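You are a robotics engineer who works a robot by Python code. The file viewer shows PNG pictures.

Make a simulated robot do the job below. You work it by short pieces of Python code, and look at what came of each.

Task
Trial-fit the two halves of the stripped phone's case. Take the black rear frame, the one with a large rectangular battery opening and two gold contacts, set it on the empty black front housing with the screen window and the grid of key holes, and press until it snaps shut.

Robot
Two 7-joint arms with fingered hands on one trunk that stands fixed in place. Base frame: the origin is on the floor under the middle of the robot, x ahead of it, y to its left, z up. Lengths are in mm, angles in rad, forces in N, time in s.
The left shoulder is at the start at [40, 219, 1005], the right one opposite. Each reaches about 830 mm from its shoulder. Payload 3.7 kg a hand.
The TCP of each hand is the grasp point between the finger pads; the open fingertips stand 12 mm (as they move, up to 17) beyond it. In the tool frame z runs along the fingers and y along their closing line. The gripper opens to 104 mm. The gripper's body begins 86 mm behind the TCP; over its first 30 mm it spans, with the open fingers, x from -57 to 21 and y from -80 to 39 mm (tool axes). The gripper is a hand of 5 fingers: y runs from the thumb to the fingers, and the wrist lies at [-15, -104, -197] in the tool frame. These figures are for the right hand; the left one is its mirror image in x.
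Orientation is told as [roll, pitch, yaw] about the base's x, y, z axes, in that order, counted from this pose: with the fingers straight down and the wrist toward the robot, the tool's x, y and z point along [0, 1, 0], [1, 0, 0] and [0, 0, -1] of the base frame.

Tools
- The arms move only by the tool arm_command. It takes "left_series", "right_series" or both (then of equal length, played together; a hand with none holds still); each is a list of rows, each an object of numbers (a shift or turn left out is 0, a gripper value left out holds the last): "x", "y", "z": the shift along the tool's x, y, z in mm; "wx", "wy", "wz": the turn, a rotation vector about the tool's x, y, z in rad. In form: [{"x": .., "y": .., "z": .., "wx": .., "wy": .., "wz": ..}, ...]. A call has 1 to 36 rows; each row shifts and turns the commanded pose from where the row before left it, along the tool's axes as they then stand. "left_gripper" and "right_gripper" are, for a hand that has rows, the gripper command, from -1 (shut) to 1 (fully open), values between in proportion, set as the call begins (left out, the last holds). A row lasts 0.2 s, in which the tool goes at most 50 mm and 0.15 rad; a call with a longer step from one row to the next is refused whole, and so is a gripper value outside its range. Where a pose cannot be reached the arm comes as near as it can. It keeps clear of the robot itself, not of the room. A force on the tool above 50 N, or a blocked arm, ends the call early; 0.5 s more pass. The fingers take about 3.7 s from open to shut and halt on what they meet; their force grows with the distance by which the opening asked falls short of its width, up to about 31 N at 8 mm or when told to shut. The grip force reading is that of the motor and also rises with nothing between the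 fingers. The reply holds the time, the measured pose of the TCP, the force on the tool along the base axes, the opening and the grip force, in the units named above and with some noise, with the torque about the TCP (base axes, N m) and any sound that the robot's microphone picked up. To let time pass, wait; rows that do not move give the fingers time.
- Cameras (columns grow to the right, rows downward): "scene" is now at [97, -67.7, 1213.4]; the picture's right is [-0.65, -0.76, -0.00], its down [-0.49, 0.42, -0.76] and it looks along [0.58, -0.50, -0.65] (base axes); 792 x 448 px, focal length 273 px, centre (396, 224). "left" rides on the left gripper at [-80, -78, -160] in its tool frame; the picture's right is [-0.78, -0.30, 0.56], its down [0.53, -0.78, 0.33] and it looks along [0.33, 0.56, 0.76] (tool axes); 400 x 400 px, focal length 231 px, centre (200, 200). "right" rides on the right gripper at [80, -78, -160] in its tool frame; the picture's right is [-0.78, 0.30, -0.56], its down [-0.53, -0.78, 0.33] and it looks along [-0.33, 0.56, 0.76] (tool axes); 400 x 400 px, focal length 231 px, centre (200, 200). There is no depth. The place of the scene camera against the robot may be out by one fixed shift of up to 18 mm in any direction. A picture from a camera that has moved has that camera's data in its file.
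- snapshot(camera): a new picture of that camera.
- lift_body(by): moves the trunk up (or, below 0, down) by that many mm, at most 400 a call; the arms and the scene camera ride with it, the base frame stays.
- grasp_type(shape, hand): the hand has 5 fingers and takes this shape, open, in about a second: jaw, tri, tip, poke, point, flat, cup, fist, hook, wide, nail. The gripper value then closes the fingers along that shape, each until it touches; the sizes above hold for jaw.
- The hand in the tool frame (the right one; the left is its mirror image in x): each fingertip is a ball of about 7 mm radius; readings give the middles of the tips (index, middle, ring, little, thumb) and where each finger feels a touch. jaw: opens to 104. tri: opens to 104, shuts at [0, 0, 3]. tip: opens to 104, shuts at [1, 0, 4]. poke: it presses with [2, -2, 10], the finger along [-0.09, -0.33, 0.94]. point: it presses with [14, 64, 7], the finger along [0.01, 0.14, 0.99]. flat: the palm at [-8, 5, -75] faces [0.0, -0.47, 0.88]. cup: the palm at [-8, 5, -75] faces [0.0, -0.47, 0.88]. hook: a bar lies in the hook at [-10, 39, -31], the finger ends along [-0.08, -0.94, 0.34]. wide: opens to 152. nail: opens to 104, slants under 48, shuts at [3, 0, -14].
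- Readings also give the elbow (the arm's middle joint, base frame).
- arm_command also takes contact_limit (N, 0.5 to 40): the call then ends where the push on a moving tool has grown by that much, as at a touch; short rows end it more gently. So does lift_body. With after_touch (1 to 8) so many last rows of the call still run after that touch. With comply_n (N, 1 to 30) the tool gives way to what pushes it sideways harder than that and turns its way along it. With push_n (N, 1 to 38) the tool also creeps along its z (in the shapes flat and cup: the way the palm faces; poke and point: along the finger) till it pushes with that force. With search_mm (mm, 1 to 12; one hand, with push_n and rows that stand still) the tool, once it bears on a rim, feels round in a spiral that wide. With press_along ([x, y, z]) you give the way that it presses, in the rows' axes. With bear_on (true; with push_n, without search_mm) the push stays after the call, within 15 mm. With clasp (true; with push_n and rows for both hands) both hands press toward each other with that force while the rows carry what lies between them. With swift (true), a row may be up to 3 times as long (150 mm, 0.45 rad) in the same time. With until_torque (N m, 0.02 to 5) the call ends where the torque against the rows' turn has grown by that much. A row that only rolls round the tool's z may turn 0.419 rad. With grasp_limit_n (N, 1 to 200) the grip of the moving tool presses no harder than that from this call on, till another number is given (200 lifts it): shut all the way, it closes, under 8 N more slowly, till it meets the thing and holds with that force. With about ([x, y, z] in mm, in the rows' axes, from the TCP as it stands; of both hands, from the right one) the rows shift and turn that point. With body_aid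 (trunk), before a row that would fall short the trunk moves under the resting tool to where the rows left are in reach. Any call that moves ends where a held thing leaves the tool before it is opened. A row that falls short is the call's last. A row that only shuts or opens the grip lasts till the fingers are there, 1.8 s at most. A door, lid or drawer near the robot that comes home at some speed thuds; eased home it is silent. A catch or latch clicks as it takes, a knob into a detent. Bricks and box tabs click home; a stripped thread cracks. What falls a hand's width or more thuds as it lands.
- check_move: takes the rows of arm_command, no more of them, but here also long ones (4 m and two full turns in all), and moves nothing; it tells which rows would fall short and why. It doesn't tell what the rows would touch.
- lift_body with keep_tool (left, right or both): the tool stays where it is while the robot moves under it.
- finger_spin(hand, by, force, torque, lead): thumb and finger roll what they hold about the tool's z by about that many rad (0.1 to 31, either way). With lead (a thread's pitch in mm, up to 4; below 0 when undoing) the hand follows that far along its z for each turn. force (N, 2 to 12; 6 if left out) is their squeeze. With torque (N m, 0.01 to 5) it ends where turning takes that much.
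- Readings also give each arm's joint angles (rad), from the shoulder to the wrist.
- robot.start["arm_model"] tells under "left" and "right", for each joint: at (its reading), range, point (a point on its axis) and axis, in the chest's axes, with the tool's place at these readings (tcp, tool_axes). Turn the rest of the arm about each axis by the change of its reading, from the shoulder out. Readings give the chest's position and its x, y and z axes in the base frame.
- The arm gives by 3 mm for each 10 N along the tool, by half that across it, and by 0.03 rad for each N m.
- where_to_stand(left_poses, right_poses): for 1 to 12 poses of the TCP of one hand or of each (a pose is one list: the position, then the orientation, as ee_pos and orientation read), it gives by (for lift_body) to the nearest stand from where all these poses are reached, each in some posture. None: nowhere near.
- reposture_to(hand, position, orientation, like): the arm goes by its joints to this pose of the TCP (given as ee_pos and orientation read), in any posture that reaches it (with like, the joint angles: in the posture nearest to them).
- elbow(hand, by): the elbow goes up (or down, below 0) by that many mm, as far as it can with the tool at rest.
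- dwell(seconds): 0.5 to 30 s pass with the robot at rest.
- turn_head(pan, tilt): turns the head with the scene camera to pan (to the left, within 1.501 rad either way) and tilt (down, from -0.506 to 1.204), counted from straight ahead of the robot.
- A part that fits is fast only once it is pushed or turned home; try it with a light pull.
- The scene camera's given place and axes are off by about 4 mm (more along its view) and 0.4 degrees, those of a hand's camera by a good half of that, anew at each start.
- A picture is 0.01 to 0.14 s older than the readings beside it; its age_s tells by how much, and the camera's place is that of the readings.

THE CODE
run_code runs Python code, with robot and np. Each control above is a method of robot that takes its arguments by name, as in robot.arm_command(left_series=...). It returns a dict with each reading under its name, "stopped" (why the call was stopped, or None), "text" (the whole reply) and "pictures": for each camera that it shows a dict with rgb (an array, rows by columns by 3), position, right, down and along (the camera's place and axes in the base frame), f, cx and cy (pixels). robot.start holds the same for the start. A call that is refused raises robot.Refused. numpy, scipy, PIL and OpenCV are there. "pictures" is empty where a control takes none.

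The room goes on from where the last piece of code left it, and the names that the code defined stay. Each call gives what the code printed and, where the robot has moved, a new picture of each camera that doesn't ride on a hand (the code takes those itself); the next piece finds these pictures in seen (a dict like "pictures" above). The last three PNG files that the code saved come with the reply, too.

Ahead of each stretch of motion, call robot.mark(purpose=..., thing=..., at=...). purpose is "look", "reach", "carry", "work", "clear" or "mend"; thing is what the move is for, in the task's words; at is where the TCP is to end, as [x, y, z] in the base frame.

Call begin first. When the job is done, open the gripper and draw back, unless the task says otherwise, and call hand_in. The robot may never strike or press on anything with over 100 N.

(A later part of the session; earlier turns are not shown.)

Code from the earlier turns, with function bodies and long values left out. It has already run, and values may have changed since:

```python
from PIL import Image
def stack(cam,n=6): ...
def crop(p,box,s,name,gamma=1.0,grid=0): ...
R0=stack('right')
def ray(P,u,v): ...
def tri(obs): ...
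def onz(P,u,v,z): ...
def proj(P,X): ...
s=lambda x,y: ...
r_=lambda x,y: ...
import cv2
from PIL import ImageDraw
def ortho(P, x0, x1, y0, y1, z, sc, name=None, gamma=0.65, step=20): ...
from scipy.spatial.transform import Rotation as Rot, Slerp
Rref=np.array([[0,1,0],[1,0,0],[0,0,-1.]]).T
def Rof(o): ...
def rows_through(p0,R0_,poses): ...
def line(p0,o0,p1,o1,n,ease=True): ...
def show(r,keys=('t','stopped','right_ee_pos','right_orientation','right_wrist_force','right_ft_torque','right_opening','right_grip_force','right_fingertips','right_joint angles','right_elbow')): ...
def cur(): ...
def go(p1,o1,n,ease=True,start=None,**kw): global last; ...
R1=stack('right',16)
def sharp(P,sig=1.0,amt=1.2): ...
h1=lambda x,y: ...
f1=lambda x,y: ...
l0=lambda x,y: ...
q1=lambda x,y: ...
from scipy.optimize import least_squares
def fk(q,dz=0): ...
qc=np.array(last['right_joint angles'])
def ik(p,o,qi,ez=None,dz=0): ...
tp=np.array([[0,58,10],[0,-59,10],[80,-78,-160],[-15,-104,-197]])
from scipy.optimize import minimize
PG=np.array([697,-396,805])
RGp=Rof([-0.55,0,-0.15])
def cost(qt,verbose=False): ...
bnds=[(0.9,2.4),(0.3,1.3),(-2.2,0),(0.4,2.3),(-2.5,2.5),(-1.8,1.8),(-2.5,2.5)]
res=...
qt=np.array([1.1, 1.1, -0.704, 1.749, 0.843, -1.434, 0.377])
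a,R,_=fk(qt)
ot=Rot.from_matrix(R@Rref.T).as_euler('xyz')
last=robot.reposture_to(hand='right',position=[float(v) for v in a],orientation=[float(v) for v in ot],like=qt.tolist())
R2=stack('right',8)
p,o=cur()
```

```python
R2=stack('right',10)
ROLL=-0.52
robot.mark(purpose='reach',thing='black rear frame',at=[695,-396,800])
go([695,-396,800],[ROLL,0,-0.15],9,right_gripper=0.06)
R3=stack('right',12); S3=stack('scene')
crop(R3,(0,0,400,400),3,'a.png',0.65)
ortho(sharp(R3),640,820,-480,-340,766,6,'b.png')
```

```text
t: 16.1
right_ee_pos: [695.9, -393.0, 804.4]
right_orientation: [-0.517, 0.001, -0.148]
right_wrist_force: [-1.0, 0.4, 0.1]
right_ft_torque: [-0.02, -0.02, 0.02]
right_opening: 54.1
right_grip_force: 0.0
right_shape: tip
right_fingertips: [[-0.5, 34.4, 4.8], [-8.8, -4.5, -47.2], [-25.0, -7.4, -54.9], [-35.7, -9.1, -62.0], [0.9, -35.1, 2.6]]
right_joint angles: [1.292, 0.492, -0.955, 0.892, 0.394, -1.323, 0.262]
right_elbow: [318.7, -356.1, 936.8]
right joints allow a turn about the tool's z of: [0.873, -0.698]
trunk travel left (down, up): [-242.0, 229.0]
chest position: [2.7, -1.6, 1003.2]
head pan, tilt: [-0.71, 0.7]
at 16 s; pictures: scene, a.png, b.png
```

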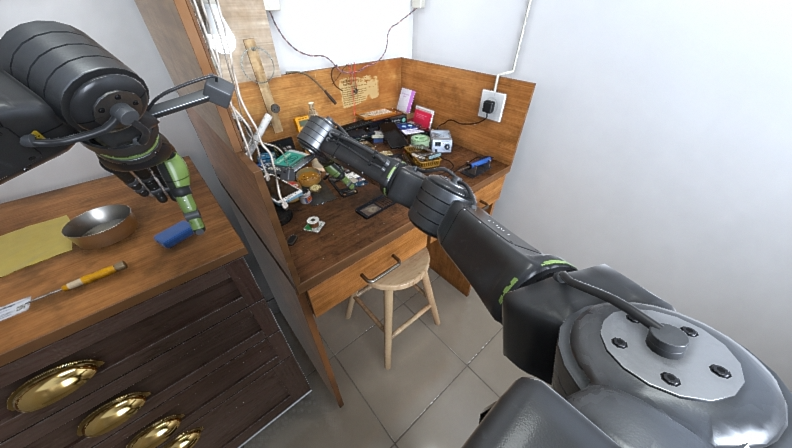

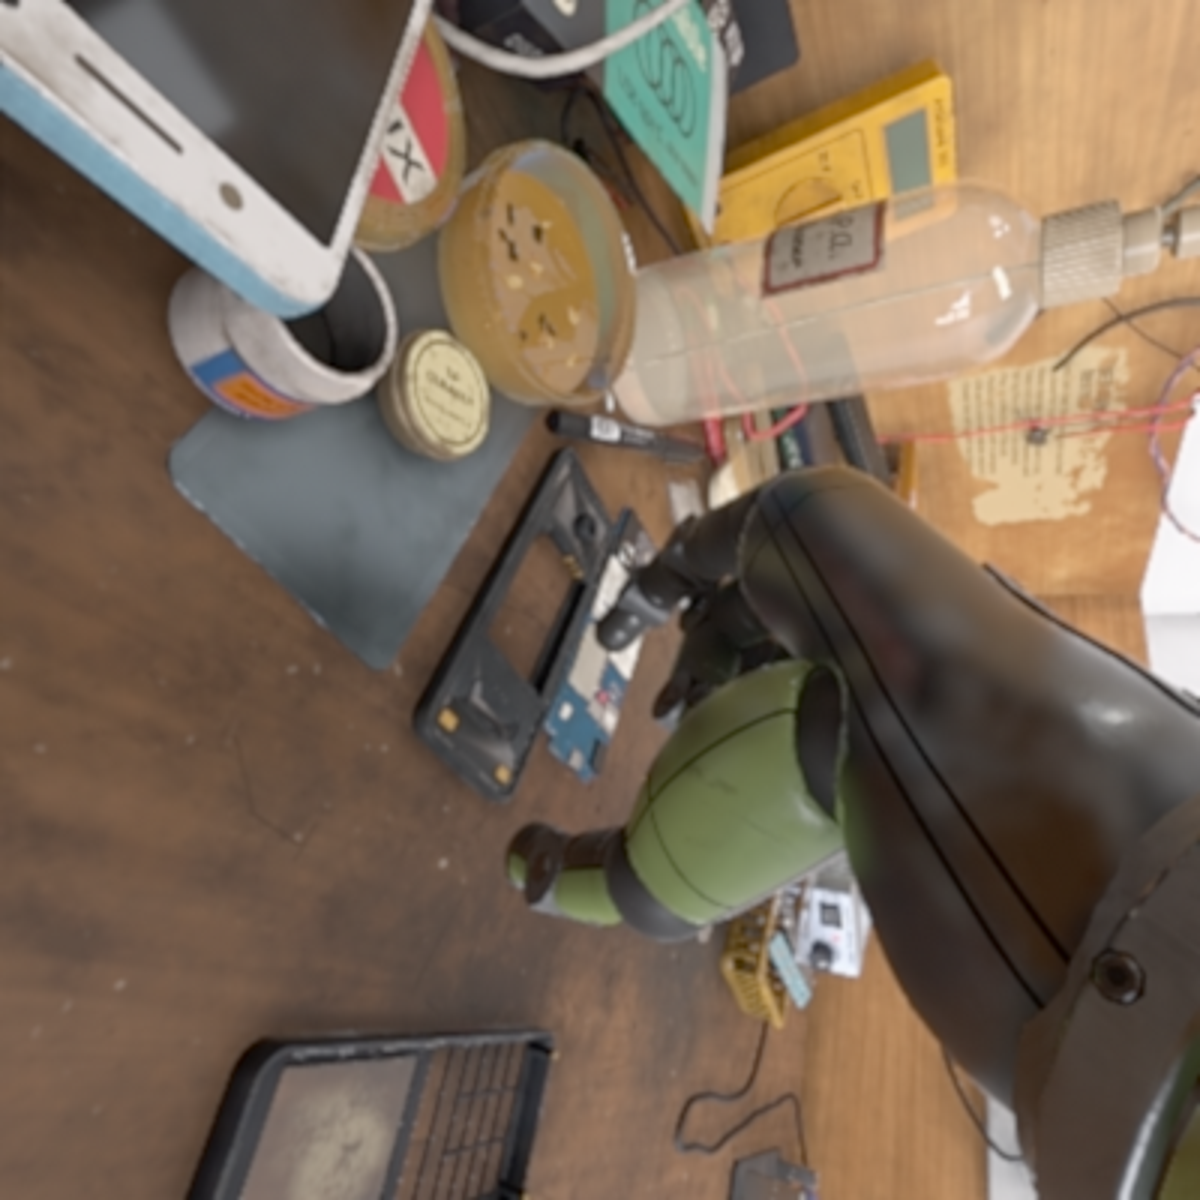

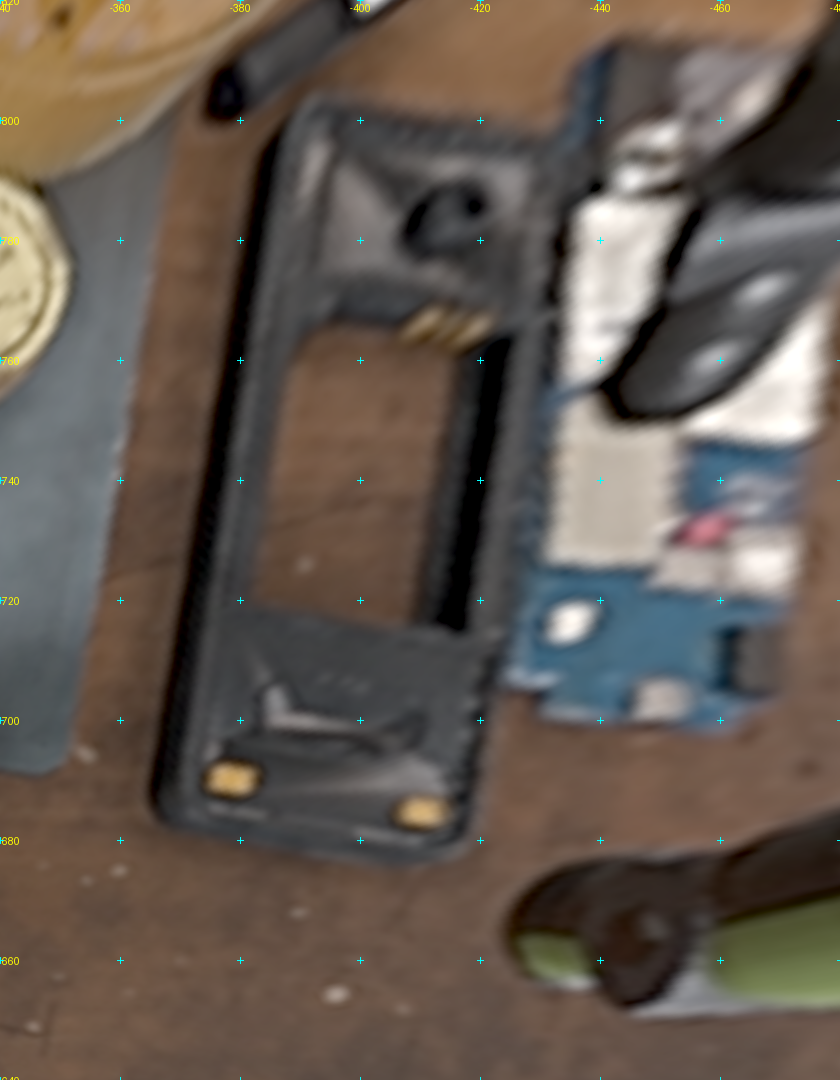

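```python
def orth_arr(P,x0,x1,y0,y1,z,sc):
    xs=x1-(np.arange(int((x1-x0)*sc))+.5)/sc; ys=y1-(np.arange(int((y1-y0)*sc))+.5)/sc
    X,Y=np.meshgrid(xs,ys,indexing='ij'); uv=proj(P,np.stack([X,Y,np.full_like(X,z)],-1))
    a=cv2.remap(np.asarray(P['rgb']).astype(np.float32),(uv[...,0]-.5).astype(np.float32),(uv[...,1]-.5).astype(np.float32),cv2.INTER_CUBIC)
    return a,uv
hm=np.zeros((400,400),np.uint8); cv2.fillPoly(hm,[np.array([[195,180],[255,150],[300,150],[400,225],[400,400],[335,400],[280,320],[150,340],[160,270],[200,260]])],1)
views=[R0,R1,R2,R3]; X0,X1,Y0,Y1,SC=490,860,-560,-190,2
O=[];V=[]
for P in views:
    a,uv=orth_arr(P,X0,X1,Y0,Y1,761,SC); g=np.log(a.clip(5,255)); g=cv2.GaussianBlur(g,(0,0),1.6 if P is not R0 else .5)-cv2.GaussianBlur(g,(0,0),8)
    ok=(uv>3).all(-1)&(uv<397).all(-1); ui=uv.astype(int).clip(0,399); ok&=hm[ui[...,1],ui[...,0]]==0
    O.append(g.astype(np.float32)); V.append(cv2.erode(ok.astype(np.uint8),np.ones((41,41),np.uint8)))
pts=cv2.goodFeaturesToTrack(O[1].mean(-1),600,0.0005,14,mask=V[1],blockSize=9)[:,0].astype(int)
tracks=[];h=12;sr=14
for cx,cy in pts:
    if min(cx,cy)<h+sr or max(cx,cy)>=740-h-sr: continue
    T=O[1][cy-h:cy+h+1,cx-h:cx+h+1]; ob={}
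    for i in range(4):
        if not V[i][cy,cx]: continue
        if i==1: dx=dy=0
        else:
            C=cv2.matchTemplate(O[i][cy-h-sr:cy+h+sr+1,cx-h-sr:cx+h+sr+1],T,cv2.TM_CCOEFF_NORMED); my,mx=np.unravel_index(C.argmax(),C.shape)
            if C.max()<0.85 or min(mx,my)==0 or max(mx,my)==2*sr: continue
            sp=lambda a,b,c:0.5*(a-c)/(a-2*b+c)
            dx=mx-sr+sp(*C[my,mx-1:mx+2]); dy=my-sr+sp(*C[my-1:my+2,mx])
        ob[i]=proj(views[i],[X1-(cy+dy+.5)/SC,Y1-(cx+dx+.5)/SC,761])
    if len(ob)>=3: tracks.append(ob)
print(len(tracks),sum(3 in t for t in tracks))
for t in tracks:
    if 3 in t:
        x,e=tri([(views[i],*uv) for i,uv in t.items()]); print(list(t),x.round(1),np.round(e,1))
```

```text
288 43
[0, 1, 2, 3] [ 719.8 -441.1  763.7] [1.1 1.1 1.1 0.5]
[0, 1, 2, 3] [ 683.5 -409.3  766. ] [1.8 1.8 1.5 0.1]
[0, 1, 2, 3] [ 701.7 -449.1  764.1] [1.9 1.2 0.9 0.5]
[0, 1, 2, 3] [ 686.2 -335.9  760.6] [1.  1.1 1.1 0.7]
[0, 1, 2, 3] [ 617.4 -326.   761.2] [0.7 1.1 1.2 0.9]
[1, 2, 3] [ 698.1 -357.1  761.6] [0.9 1.  1.1]
[0, 1, 2, 3] [ 615.4 -398.   759.1] [1.4 0.5 1.2 0.8]
[1, 2, 3] [ 586.2 -428.4  760.5] [0.9 1.  0.7]
[0, 1, 2, 3] [ 676.3 -365.3  760.6] [1.  1.2 1.  0.5]
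[0, 1, 2, 3] [ 682.1 -329.9  760.8] [1.  1.  1.2 0.7]
[0, 1, 2, 3] [ 591.7 -414.2  761.6] [0.5 1.1 1.  1.2]
[0, 1, 2, 3] [ 650.5 -351.1  761. ] [0.8 1.1 1.1 0.9]
[0, 1, 2, 3] [ 776.8 -295.6  751.1] [1.7 1.8 4.7 2.5]
[0, 1, 2, 3] [ 601.3 -432.2  761.5] [0.2 1.1 0.9 1.1]
[0, 1, 2, 3] [ 685.5 -368.4  761.2] [0.7 1.4 1.1 0.6]
[0, 1, 2, 3] [ 757.6 -413.   760.9] [1.  1.2 1.1 0.8]
[0, 1, 2, 3] [ 596.3 -393.5  762.4] [0.9 1.  1.1 0.6]
[0, 1, 2, 3] [ 701.9 -302.2  758.7] [2.5 1.8 3.5 1.5]
[1, 2, 3] [ 612.4 -356.6  763.5] [1.1 2.2 2.7]
[0, 1, 2, 3] [ 718.4 -274.8  761.5] [1.7 0.9 1.  0.1]
[0, 1, 2, 3] [ 665.4 -385.2  761.1] [0.5 1.2 1.2 0.9]
[0, 1, 2, 3] [ 730.2 -267.5  764.8] [1.5 0.9 1.2 0.4]
[0, 1, 2, 3] [ 828.8 -445.5  761.5] [0.6 1.2 1.  0.7]
[0, 1, 2, 3] [ 712.1 -443.6  762.7] [2.2 1.1 1.3 0.4]
[0, 1, 2, 3] [ 641.6 -338.   760.8] [0.8 1.1 1.1 0.8]
[0, 1, 2, 3] [ 650.  -342.1  761. ] [0.6 1.1 1.  0.9]
[0, 1, 2, 3] [ 740.1 -403.   760.6] [0.9 1.1 0.7 0.6]
[0, 1, 2, 3] [ 638.2 -365.2  760.7] [0.6 1.1 1.  0.9]
[1, 2, 3] [ 687.7 -359.   761. ] [0.9 0.9 1.1]
[1, 2, 3] [ 822.7 -417.2  766. ] [1.2 0.8 1.3]
[0, 1, 2, 3] [ 639.7 -399.7  760.7] [0.8 1.2 0.9 0.6]
[0, 1, 2, 3] [ 721.6 -327.2  761.7] [0.8 1.  0.9 0.7]
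[0, 1, 2, 3] [ 661.9 -316.3  761. ] [0.8 1.2 1.  0.9]
[0, 1, 2, 3] [ 674.4 -320.5  761. ] [0.8 1.1 1.  0.8]
[0, 1, 2, 3] [ 667.4 -305.2  761.2] [0.4 0.9 1.  1.1]
[0, 1, 2, 3] [ 728.1 -259.6  763.8] [2.  0.7 0.9 0.5]
[1, 2, 3] [ 657.7 -394.6  761.1] [0.9 1.  0.9]
[0, 1, 2, 3] [ 702.1 -273.6  760.8] [0.9 1.  0.9 0.8]
[0, 1, 2, 3] [ 746.5 -403.4  761. ] [0.9 1.2 0.9 0.8]
[0, 1, 2, 3] [ 657.6 -382.6  760.8] [0.8 1.2 1.  0.7]
[0, 1, 2, 3] [ 671.5 -358.6  760.8] [0.9 1.2 1.2 0.7]
[0, 1, 2, 3] [ 622.5 -319.8  761.2] [0.8 1.1 1.  0.6]
[0, 1, 2, 3] [ 746.2 -328.9  760.1] [0.5 0.7 0.8 0.2]
at 16 s; pictures: none, as the robot has not moved
```

```python
def corr(P,he,ex=np.zeros(6)):
    C=np.array([P['right'],P['down'],P['along']]).T; U,_,Vt=np.linalg.svd(C); C=U@Vt
    Q=dict(P); Q['position']=np.array(P['position'])+C@he[:3]+ex[:3]; C2=Rot.from_rotvec(ex[3:]).as_matrix()@C@Rot.from_rotvec(he[3:6]).as_matrix()
    Q['right'],Q['down'],Q['along']=C2.T
    if len(he)>6: Q['f']=P['f']*(1+he[6])
    return Q
good=[]
for t in tracks:
    x,e=tri([(views[i],*uv) for i,uv in t.items()])
    if abs(x[2]-760.8)<(1.0 if 3 in t else 2.5) and max(e)<1.6: good.append(t)
print(len(good))
def onz_v(P,uv,z):
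    d=np.array(P['along'])+((uv[:,0]-P['cx'])/P['f'])[:,None]*np.array(P['right'])+((uv[:,1]-P['cy'])/P['f'])[:,None]*np.array(P['down'])
    return np.array(P['position'])+d*((z-P['position'][2])/d[:,2])[:,None]
UV=np.full((4,len(good),2),np.nan)
for j,t in enumerate(good):
    for i,uv in t.items(): UV[i,j]=uv
def resid(x,verbose=False):
    he=x[:7]; z=x[7]; ex=x[8:].reshape(4,6)
    W=np.array([onz_v(corr(views[i],he,ex[i]),UV[i],z)[:,:2] for i in range(4)]); r=(W-np.nanmean(W,0)); r=r[~np.isnan(r)]
    if verbose: print('rms',r.std(),'med',np.median(abs(r)))
    r=np.sign(r)*np.sqrt(2*np.log1p(0.5*(r/0.2)**2))
    return np.concatenate([r*0.5,he[:3]/2.5,he[3:6]/0.004,[he[6]/0.003],(ex[:,:3]/0.3).ravel(),(ex[:,3:]/0.0015).ravel()])
x0=np.zeros(32);x0[7]=761; resid(x0,True)
sol=least_squares(resid,x0,x_scale=[1]*3+[.002]*4+[1]+([.3]*3+[.001]*3)*4); resid(sol.x,True)
HE=sol.x[:7];ZD=sol.x[7];EX=sol.x[8:].reshape(4,6); print(HE.round(4),ZD); print(EX.round(4))
print(np.sqrt(np.diag(np.linalg.inv(sol.jac.T@sol.jac)))[:8].round(4))
# reading noise
ps=[robot.snapshot(camera='right') for i in range(5)]
for r in ps: print(r['pictures']['right']['position'],r['pictures']['right']['along'],r.get('right_ee_pos'),r.get('right_orientation'))
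C0,C1,C2,C3=[corr(views[i],HE,EX[i]) for i in range(4)]
crop(sharp(R3),(125,140,235,315),7,'a.png',0.5)
crop(sharp(R3),(50,330,200,400),9,'b.png',0.5)
crop(sharp(R2),(55,190,165,280),10,'c.png',0.55)
```

```text
113
rms 0.774333130314435 med 0.6346224148028909
rms 0.21229671192969735 med 0.07179229855069025
[ 0.7174  0.3824 -0.7646  0.0008 -0.0023 -0.001  -0.0001] 761.6115463056456
[[ 0.1654 -0.1107  0.0774 -0.0004 -0.0014 -0.    ]
 [-0.4664 -0.1372 -0.0058 -0.      0.0021 -0.0002]
 [ 0.1446  0.4303 -0.2105  0.0016  0.0002  0.0006]
 [ 0.1564 -0.1823  0.1389 -0.001  -0.0004  0.0004]]
[1.499  1.8704 1.4312 0.0022 0.002  0.002  0.0025 1.2884]
[ 640.7 -233.6  902.9] [ 0.4504 -0.7409 -0.4981] None None
[ 640.7 -233.6  902.9] [ 0.4504 -0.7409 -0.4981] None None
[ 640.7 -233.6  902.9] [ 0.4504 -0.7409 -0.4981] None None
[ 640.7 -233.6  902.9] [ 0.4504 -0.7409 -0.4981] None None
[ 640.7 -233.6  902.9] [ 0.4504 -0.7409 -0.4981] None None
at 16 s; pictures: a.png, b.png, c.png
```

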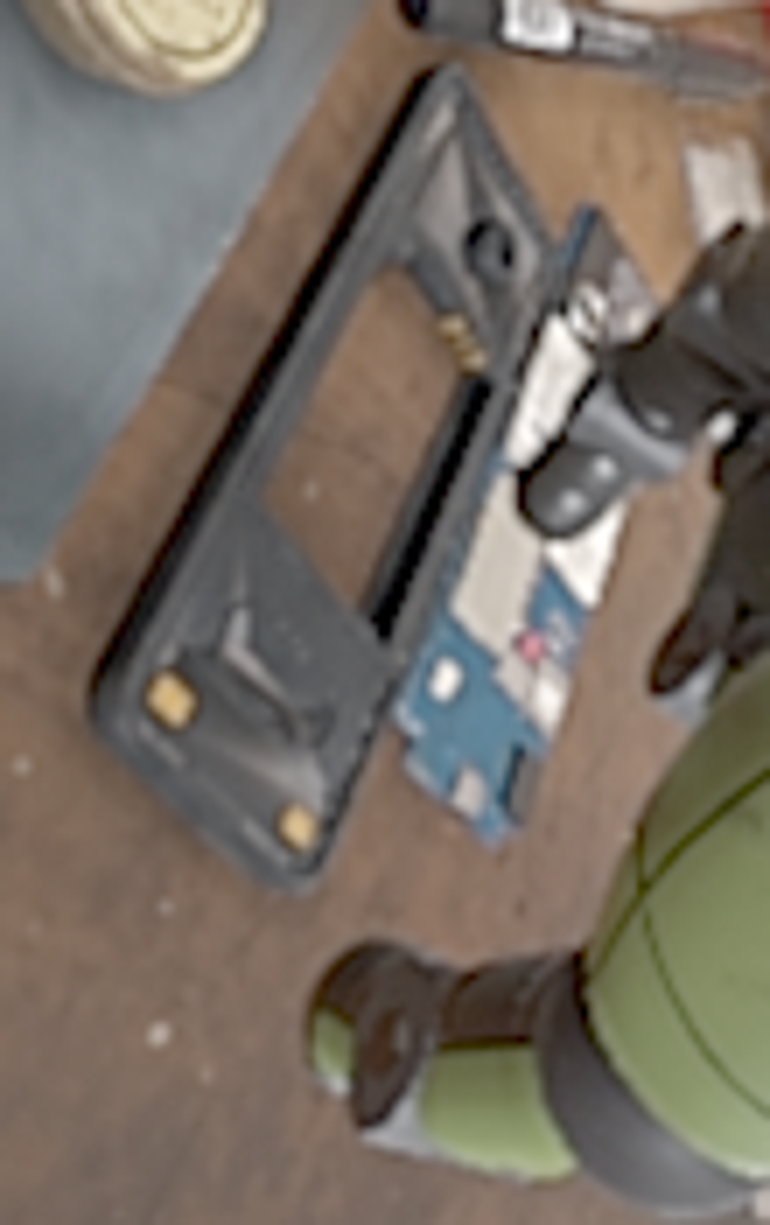

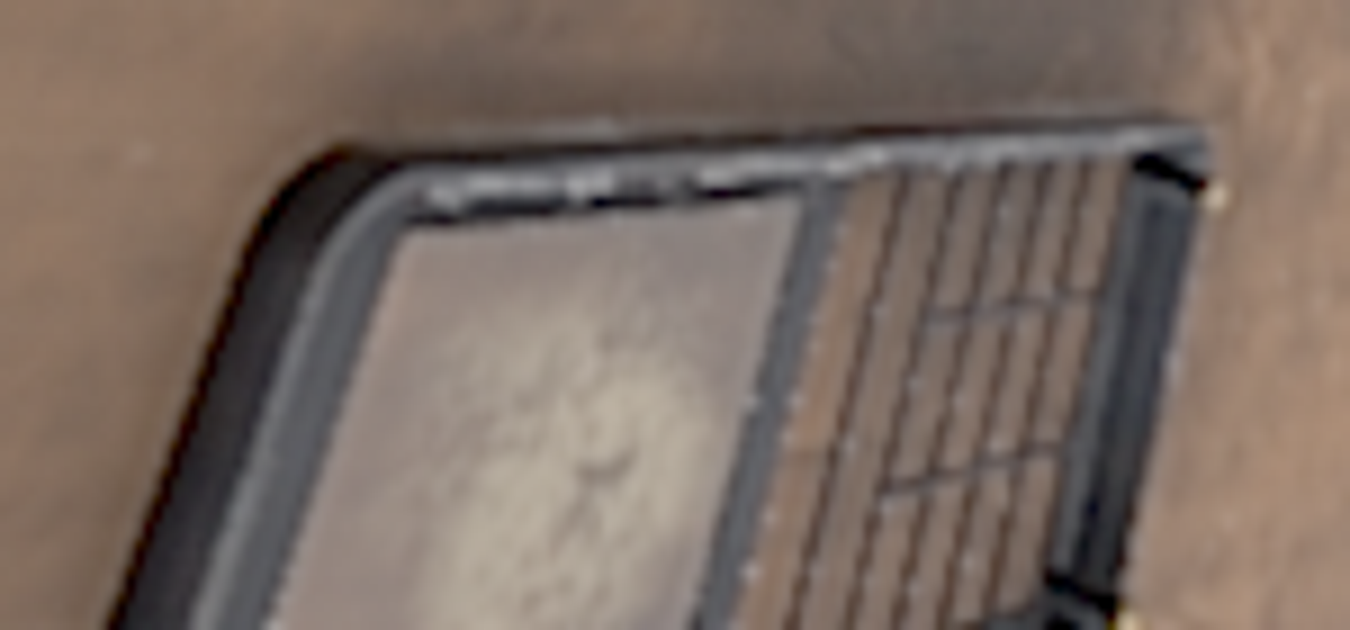

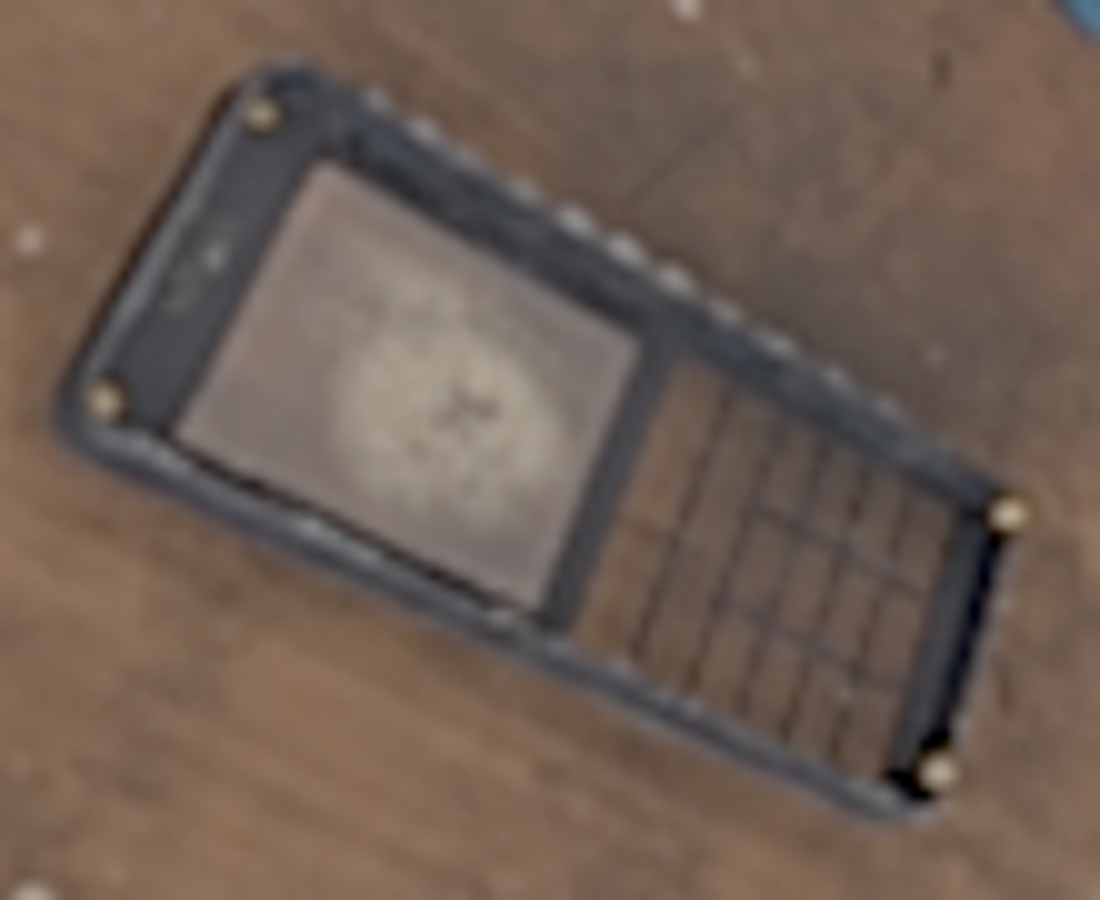

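```python
h1=lambda x,y:(C1,115+x/10,165+y/10); f1=lambda x,y:(C1,155+x/12,85+y/12); r_=lambda x,y:(C0,125+x/9,85+y/9)
f3=lambda x,y:(C3,125+x/7,140+y/7); h3=lambda x,y:(C3,50+x/9,330+y/9); h2=lambda x,y:(C2,55+x/10,190+y/10)
obs={'gold1':[r_(421,305),f1(192,652),f3(171,700)],'gold2':[r_(523,411),f1(395,824),f3(298,826)],
'lens':[f1(586,333),f3(491,250)],'pins':[f1(590,441),f3(464,345)],
'post_far':[r_(658,789),h1(984,508),h2(1008,513),h3(1212,195)],'post_near':[r_(612,925),h1(939,765),h2(937,771),h3(1128,620)],'b_far_l':[r_(194,514),h1(214,161),h2(259,114)],'b_near_l':[h1(104,431),h2(105,400)],
'smudge':[h1(440,428),h2(468,407),h3(598,473)],'w1':[h1(275,202),h2(322,160),h3(402,236)],'w2':[h1(600,358),h2(640,342),h3(802,197)]}
FP={}
for k,o in obs.items():
    x,e=tri(o); FP[k]=x; print(k,x.round(1),np.round(e,1))
def rrect(c,yaw,L,W,r,z,n=8):
    P=[]
    for (sx,sy,a0) in ((1,1,0),(-1,1,90),(-1,-1,180),(1,-1,270)):
        for a in np.radians(np.linspace(a0,a0+90,n)): P.append([sx*(L/2-r)+r*np.cos(a),sy*(W/2-r)+r*np.sin(a)])
    P=np.array(P); c_,s_=np.cos(yaw),np.sin(yaw)
    return np.c_[c[0]+c_*P[:,0]-s_*P[:,1],c[1]+s_*P[:,0]+c_*P[:,1],np.full(len(P),z)]
def overlay(P,box,sc,curves,name=None,gamma=0.55):
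    im=crop(sharp(P),box,sc,'/tmp/t.jpg',gamma); d=ImageDraw.Draw(im)
    for X,col in curves:
        uv=(proj(P,X)-np.array(box[:2]))*sc
        if len(uv)==1: d.ellipse([uv[0,0]-3,uv[0,1]-3,uv[0,0]+3,uv[0,1]+3],outline=col)
        else: d.line([tuple(v) for v in uv]+[tuple(uv[0])],fill=col,width=1)
    if name: im.save(name)
    return im
from scipy.ndimage import map_coordinates
from scipy.spatial import ConvexHull
def chroma(P):
    a=np.asarray(P['rgb']).astype(float); return a[...,0]-a[...,2]
def sil_edges(P,X,rng=3.5,step=1.5):
    uv=proj(P,X); H=uv[ConvexHull(uv).vertices]; ch=chroma(P); out=[]
    Hc=np.vstack([H,H[:1]]); seg=np.diff(Hc,axis=0); ln=np.linalg.norm(seg,axis=1); cs=np.r_[0,np.cumsum(ln)]
    for t in np.arange(0,cs[-1],step):
        i=np.searchsorted(cs,t,'right')-1; p=Hc[i]+seg[i]*(t-cs[i])/ln[i]; n=np.array([seg[i,1],-seg[i,0]])/ln[i]
        ss=np.linspace(-rng,rng,29); q=p+ss[:,None]*n
        if q.min()<1 or q.max()>399: continue
        v=map_coordinates(ch,[q[:,1]-.5,q[:,0]-.5],order=1); k0=v[:20].argmin(); lo=v[k0]; hi=v[-3:].mean()
        if hi-lo<16 or lo>8: continue
        m=(lo+hi)/2; k=k0+np.argmax(v[k0:]>m)
        if k==0: continue
        out.append(p+n*(ss[k-1]+(m-v[k-1])/(v[k]-v[k-1])*(ss[1]-ss[0])))
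    return np.array(out)
def sil_dist(P,X,E):
    eq=ConvexHull(proj(P,X)).equations; return (E@eq[:,:2].T+eq[:,2]).max(1)
def box(x): return np.vstack([rrect(x[:2],x[2],x[3],x[4],x[5],ZD),rrect(x[:2],x[2],x[3],x[4],x[5],ZD+x[6])])
def fit(x,cams):
    for it in range(4):
        E=[sil_edges(P,box(x)) for P in cams]
        s_=least_squares(lambda x:np.concatenate([sil_dist(P,box(x),e) for P,e in zip(cams,E)]),x,loss='soft_l1',f_scale=0.3,x_scale=[1,1,.02,1,1,1,1]); x=s_.x
    print(x.round(3),np.median(abs(s_.fun)),len(s_.fun)); return x
HX=fit(np.array([590,-420,1.62,115,49,6,9.]),[C0,C1,C2,C3])
FX=fit(np.array([739,-402,-0.14,120,47,6,6.]),[C0,C1,C2,C3])
def cur2(x): b=box(x); return [(b[:32],(0,255,255)),(b[32:],(255,255,0))]
def cat(ims,name):
    W=Image.new('RGB',(sum(i.width for i in ims),max(i.height for i in ims)));x=0
    for i in ims: W.paste(i,(x,0)); x+=i.width
    W.save(name)
cat([overlay(C1,(115,165,225,255),8,cur2(HX)),overlay(C2,(55,190,165,280),8,cur2(HX))],'a.png')
overlay(C3,(50,330,200,400),9,cur2(HX),'b.png')
cat([overlay(C1,(155,85,235,175),10,cur2(FX)),overlay(C3,(125,140,235,280),7,cur2(FX))],'c.png')
```

```text
gold1 [ 689.7 -378.3  767.1] [0.3 0.3 0.1]
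gold2 [ 684.3 -409.6  767.1] [0.5 0.4 0.2]
lens [ 779.2 -409.   770.4] [0.3 0.3]
pins [ 766.4 -416.4  765.6] [0.2 0.2]
post_far [ 610.3 -473.9  772.6] [0.  0.1 0.1 0.2]
post_near [ 572.5 -476.3  772.8] [0.1 0.1 0.2 0.2]
b_far_l [ 603.1 -362.4  764. ] [0.4 0.2 0.2]
b_near_l [ 564.8 -364.9  764.7] [0. 0.]
smudge [ 586.5 -401.2  762.5] [0.1 0.1 0.1]
w1 [ 603.1 -371.2  762.6] [0.1 0.2 0.1]
w2 [ 606.6 -417.4  762.2] [0.4 0.  0.4]
[ 587.097 -419.172    1.637  119.771   50.162    6.01     8.912] 0.15146131116161143 550
[ 739.153 -402.878   -0.162  121.268   50.281    7.288    6.741] 0.24333679989740986 358
at 16 s; pictures: a.png, b.png, c.png
```

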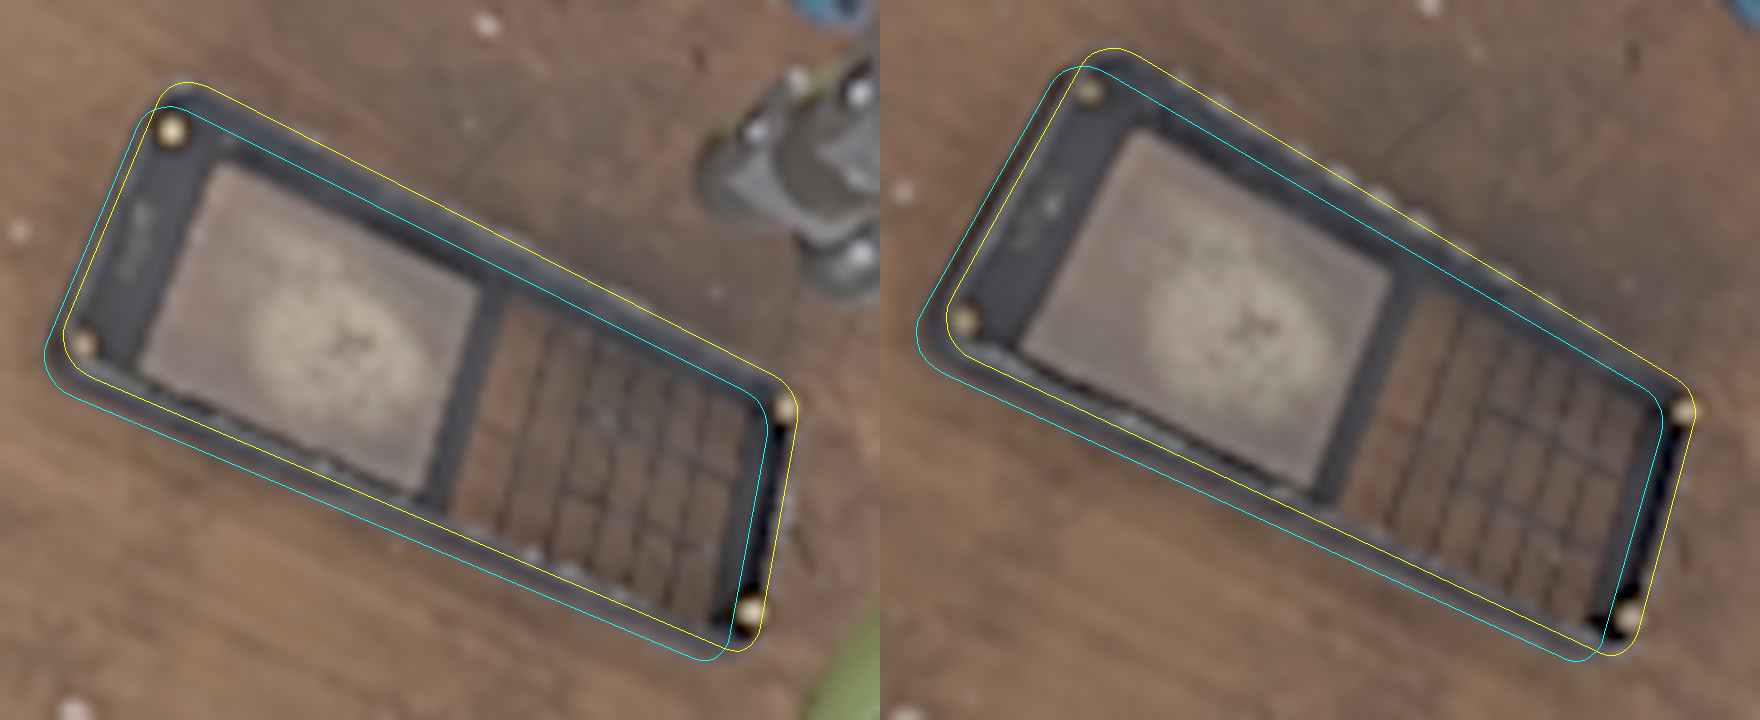

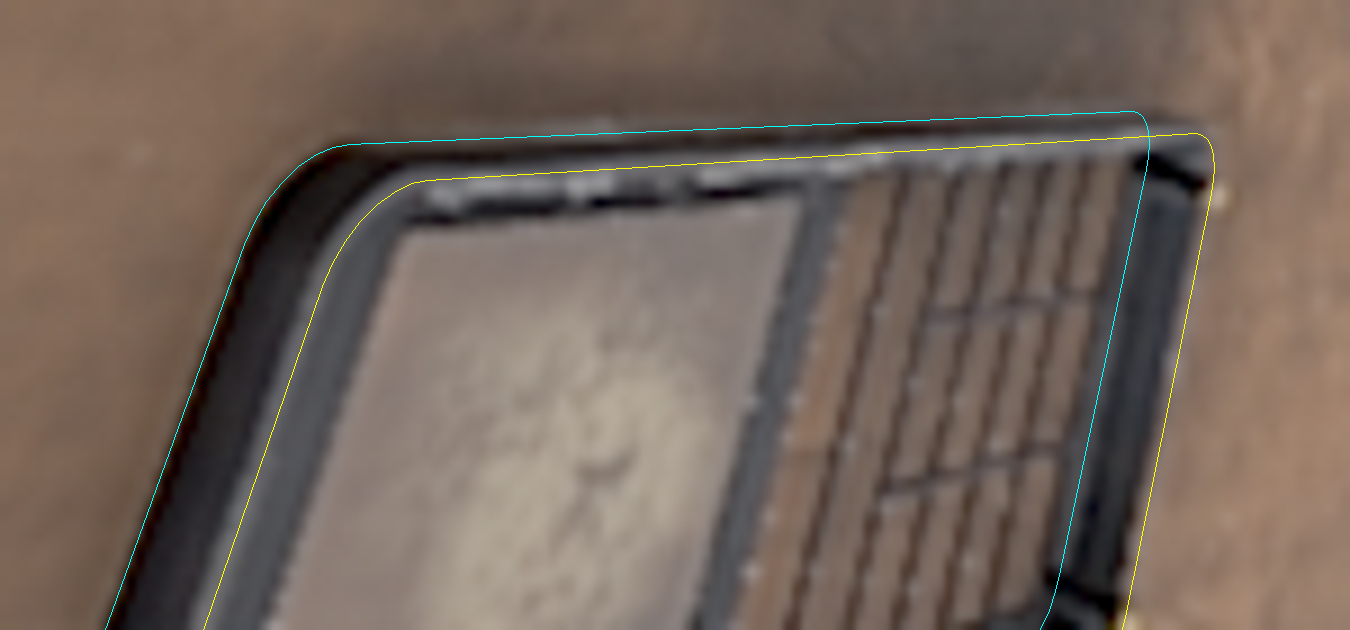

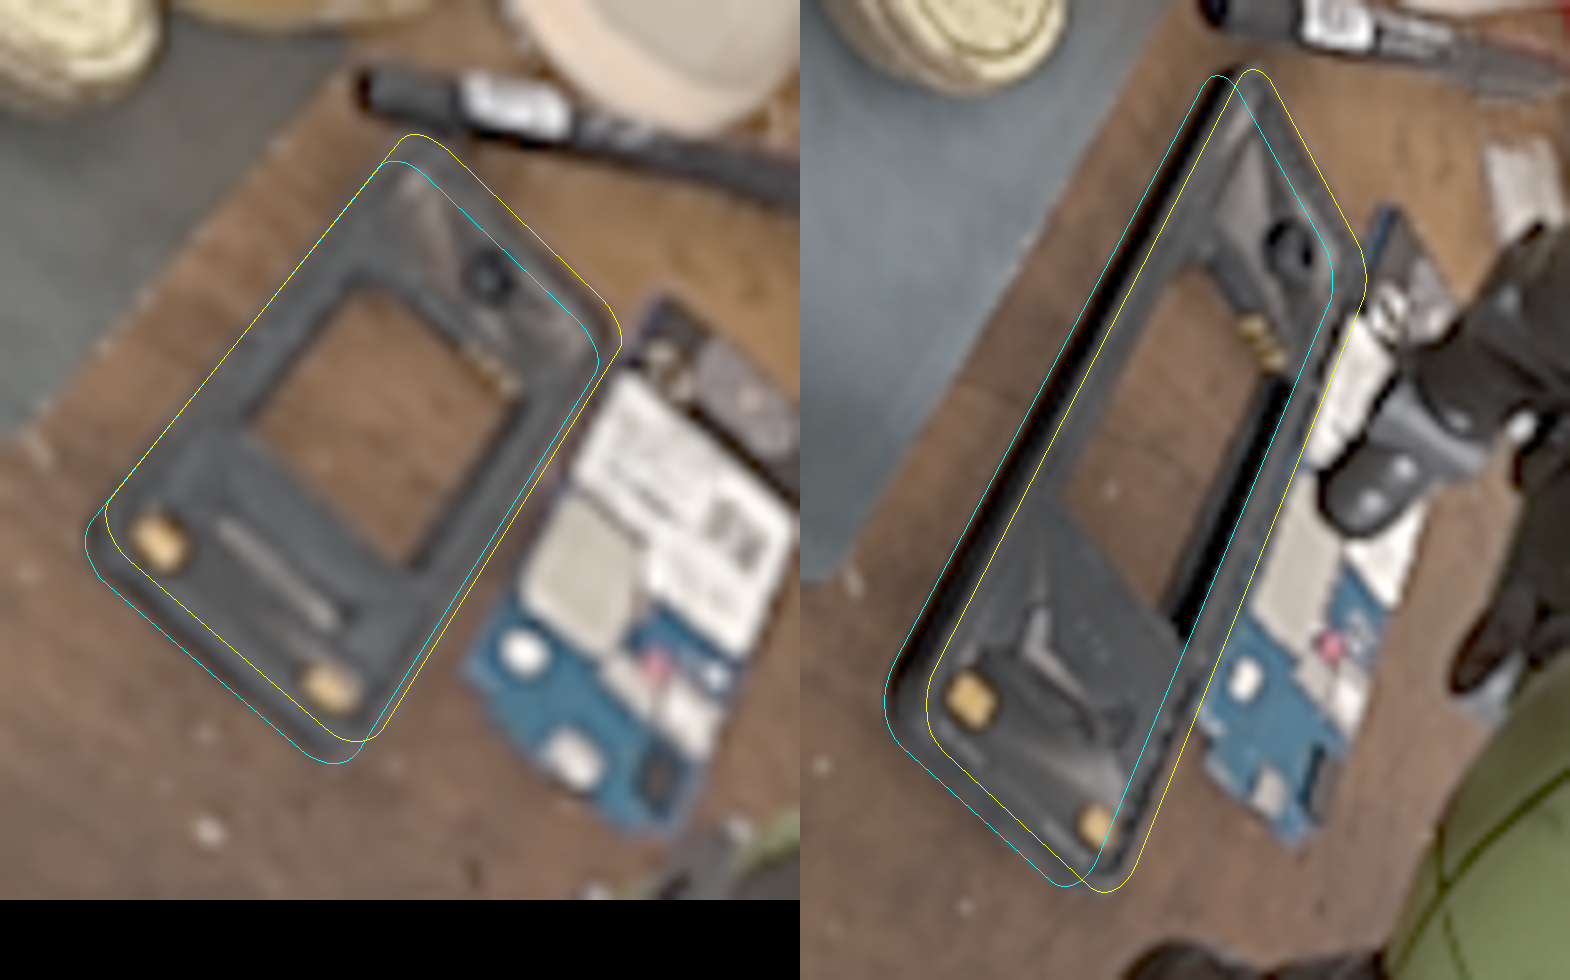

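```python
FC=np.array([739.15,-402.5]); FY=-0.162; fu=np.array([np.cos(FY),np.sin(FY)]); fv=np.array([-fu[1],fu[0]])
for q in [(262,505),(385,640)]:
    x=onz(*f3(*q),767.5); print((x[:2]-FC)@fu,(x[:2]-FC)@fv)
OG=[ROLL,-0.02,-0.13]
mid=np.array([0.2,-0.35,3.8])
PGr=np.r_[FC-41.8*fu,ZD+7.2]-Rof(OG)@mid; print(PGr)
robot.mark(purpose='reach',thing='black rear frame',at=[float(v) for v in PGr.round(1)])
go(PGr+[0,0,5],OG,4)
R4=stack('right',8); C4=corr(R4,HE)
def tipsW(r=None):
    r=r or last; return np.array(r['right_fingertips'])[[0,4]]@Rof(r['right_orientation']).T+np.array(r['right_ee_pos'])
T=tipsW(); print(T,(T[:,:2]-FC)@fu,(T[:,:2]-FC)@fv)
overlay(C4,(130,130,270,330),6,cur2(FX)+[(T[:1],(255,0,0)),(T[1:],(255,0,0))],'a.png')
```

```text
-23.714032823186514 17.225420532814383
-22.168463755964524 -17.392131052897977
[ 698.39918255 -394.09442315  772.21495535]
t: 17.1
right_ee_pos: [698.9, -394.5, 775.3]
right_orientation: [-0.522, -0.02, -0.131]
right_wrist_force: [0.4, 0.4, -0.2]
right_ft_torque: [-0.01, -0.01, -0.01]
right_opening: 54.1
right_grip_force: 0.1
right_shape: tip
right_fingertips: [[-0.5, 34.4, 4.8], [-8.8, -4.5, -47.2], [-25.0, -7.4, -54.9], [-35.7, -9.1, -62.0], [0.9, -35.1, 2.6]]
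right_joint angles: [1.237, 0.496, -0.96, 0.892, 0.365, -1.25, 0.293]
right_elbow: [314.8, -356.4, 921.8]
right joints allow a turn about the tool's z of: [0.873, -0.698]
trunk travel left (down, up): [-242.0, 229.0]
chest position: [2.6, -1.8, 1003.1]
head pan, tilt: [-0.71, 0.7]
[[ 732.70673763 -401.80538377  772.0772901 ]
 [ 664.09385151 -390.43485055  771.8960924 ]] [ -6.47093491 -76.01942998] [-0.35372748 -0.19880541]
at 17 s; pictures: scene, a.png
```

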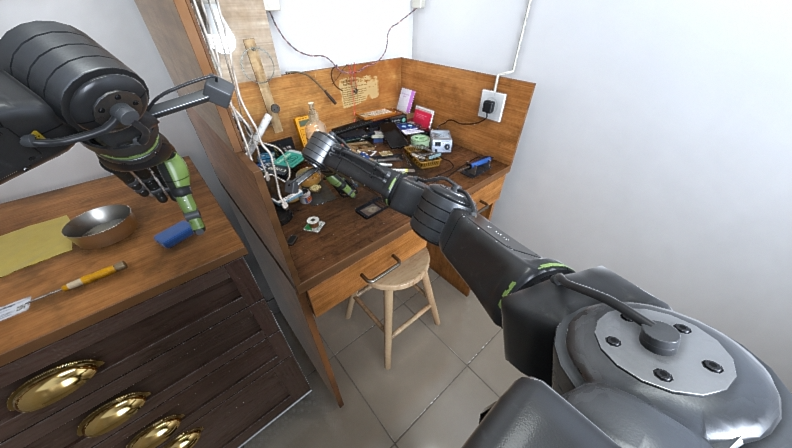

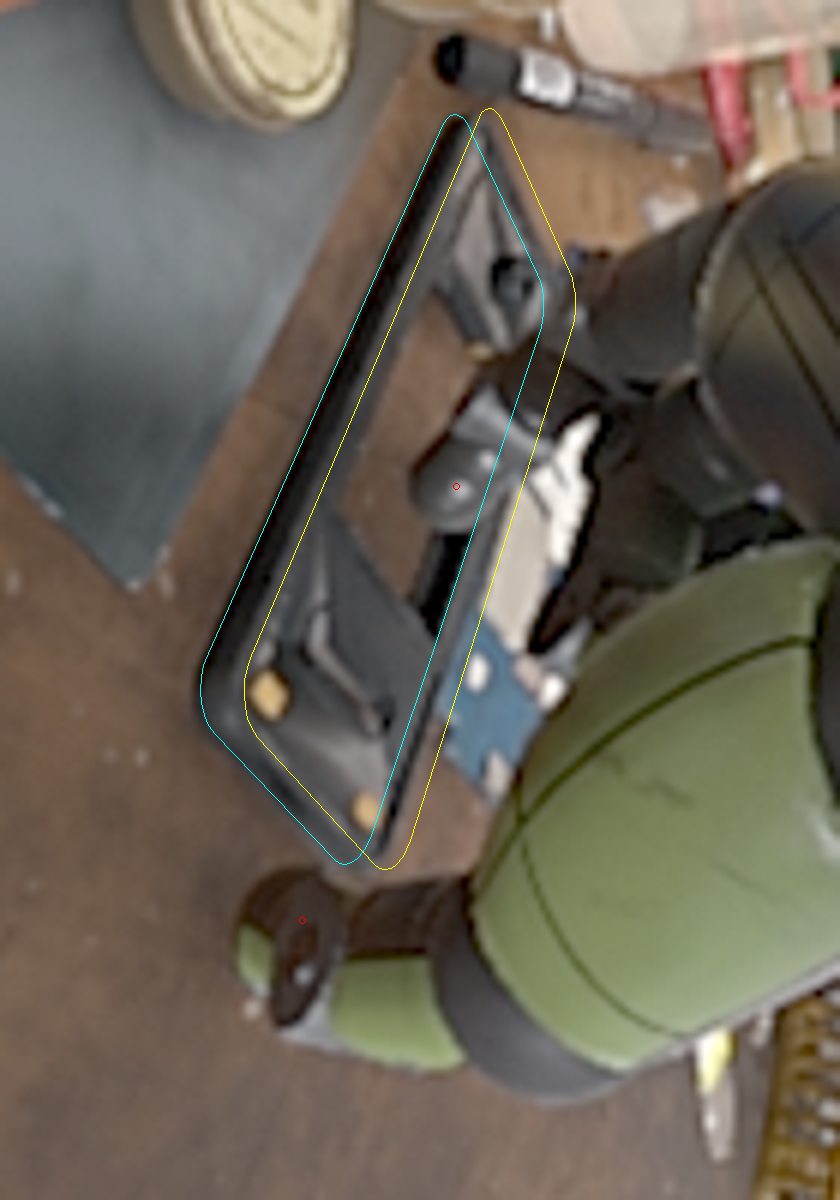

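```python
def rel(dlist,**kw):
    global last
    R=Rof(last['right_orientation']); rows=[dict(zip('xyz',[float(v) for v in R.T@np.array(d,float)])) for d in dlist]
    last=robot.arm_command(right_series=rows,**kw); show(last); return last
rel([[0,0,-0.75]]*6,contact_limit=2.0)
R5=stack('right',8); C5=corr(R5,HE)
T=tipsW(); print(T,(T[:,:2]-FC)@fu,(T[:,:2]-FC)@fv)
overlay(C5,(130,130,270,330),6,cur2(FX)+[(T[:1],(255,0,0)),(T[1:],(255,0,0))],'a.png')
```

```text
t: 18.9
right_ee_pos: [697.5, -396.1, 772.6]
right_orientation: [-0.522, -0.02, -0.131]
right_wrist_force: [1.1, -0.5, -0.3]
right_ft_torque: [-0.02, 0.01, -0.02]
right_opening: 54.1
right_grip_force: 0.0
right_shape: tip
right_fingertips: [[-0.5, 34.4, 4.8], [-8.8, -4.5, -47.2], [-25.0, -7.4, -54.9], [-35.7, -9.1, -62.0], [-0.3, -35.7, 2.9]]
right_joint angles: [1.232, 0.496, -0.958, 0.894, 0.363, -1.248, 0.295]
right_elbow: [314.8, -352.9, 921.1]
right joints allow a turn about the tool's z of: [0.873, -0.698]
trunk travel left (down, up): [-242.0, 229.0]
chest position: [2.5, -1.7, 1003.2]
head pan, tilt: [-0.71, 0.7]
stopped in row 6 (right hand): the force on the tool changed by as much as was asked; the commanded pose now lies on the row's line, as far along as the tool got
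[[ 731.30673763 -403.40538377  769.3772901 ]
 [ 661.93698918 -393.13518571  769.52231617]] [ -7.59453651 -77.71250842] [-2.15858743 -3.21166958]
at 19 s; pictures: scene, a.png
```

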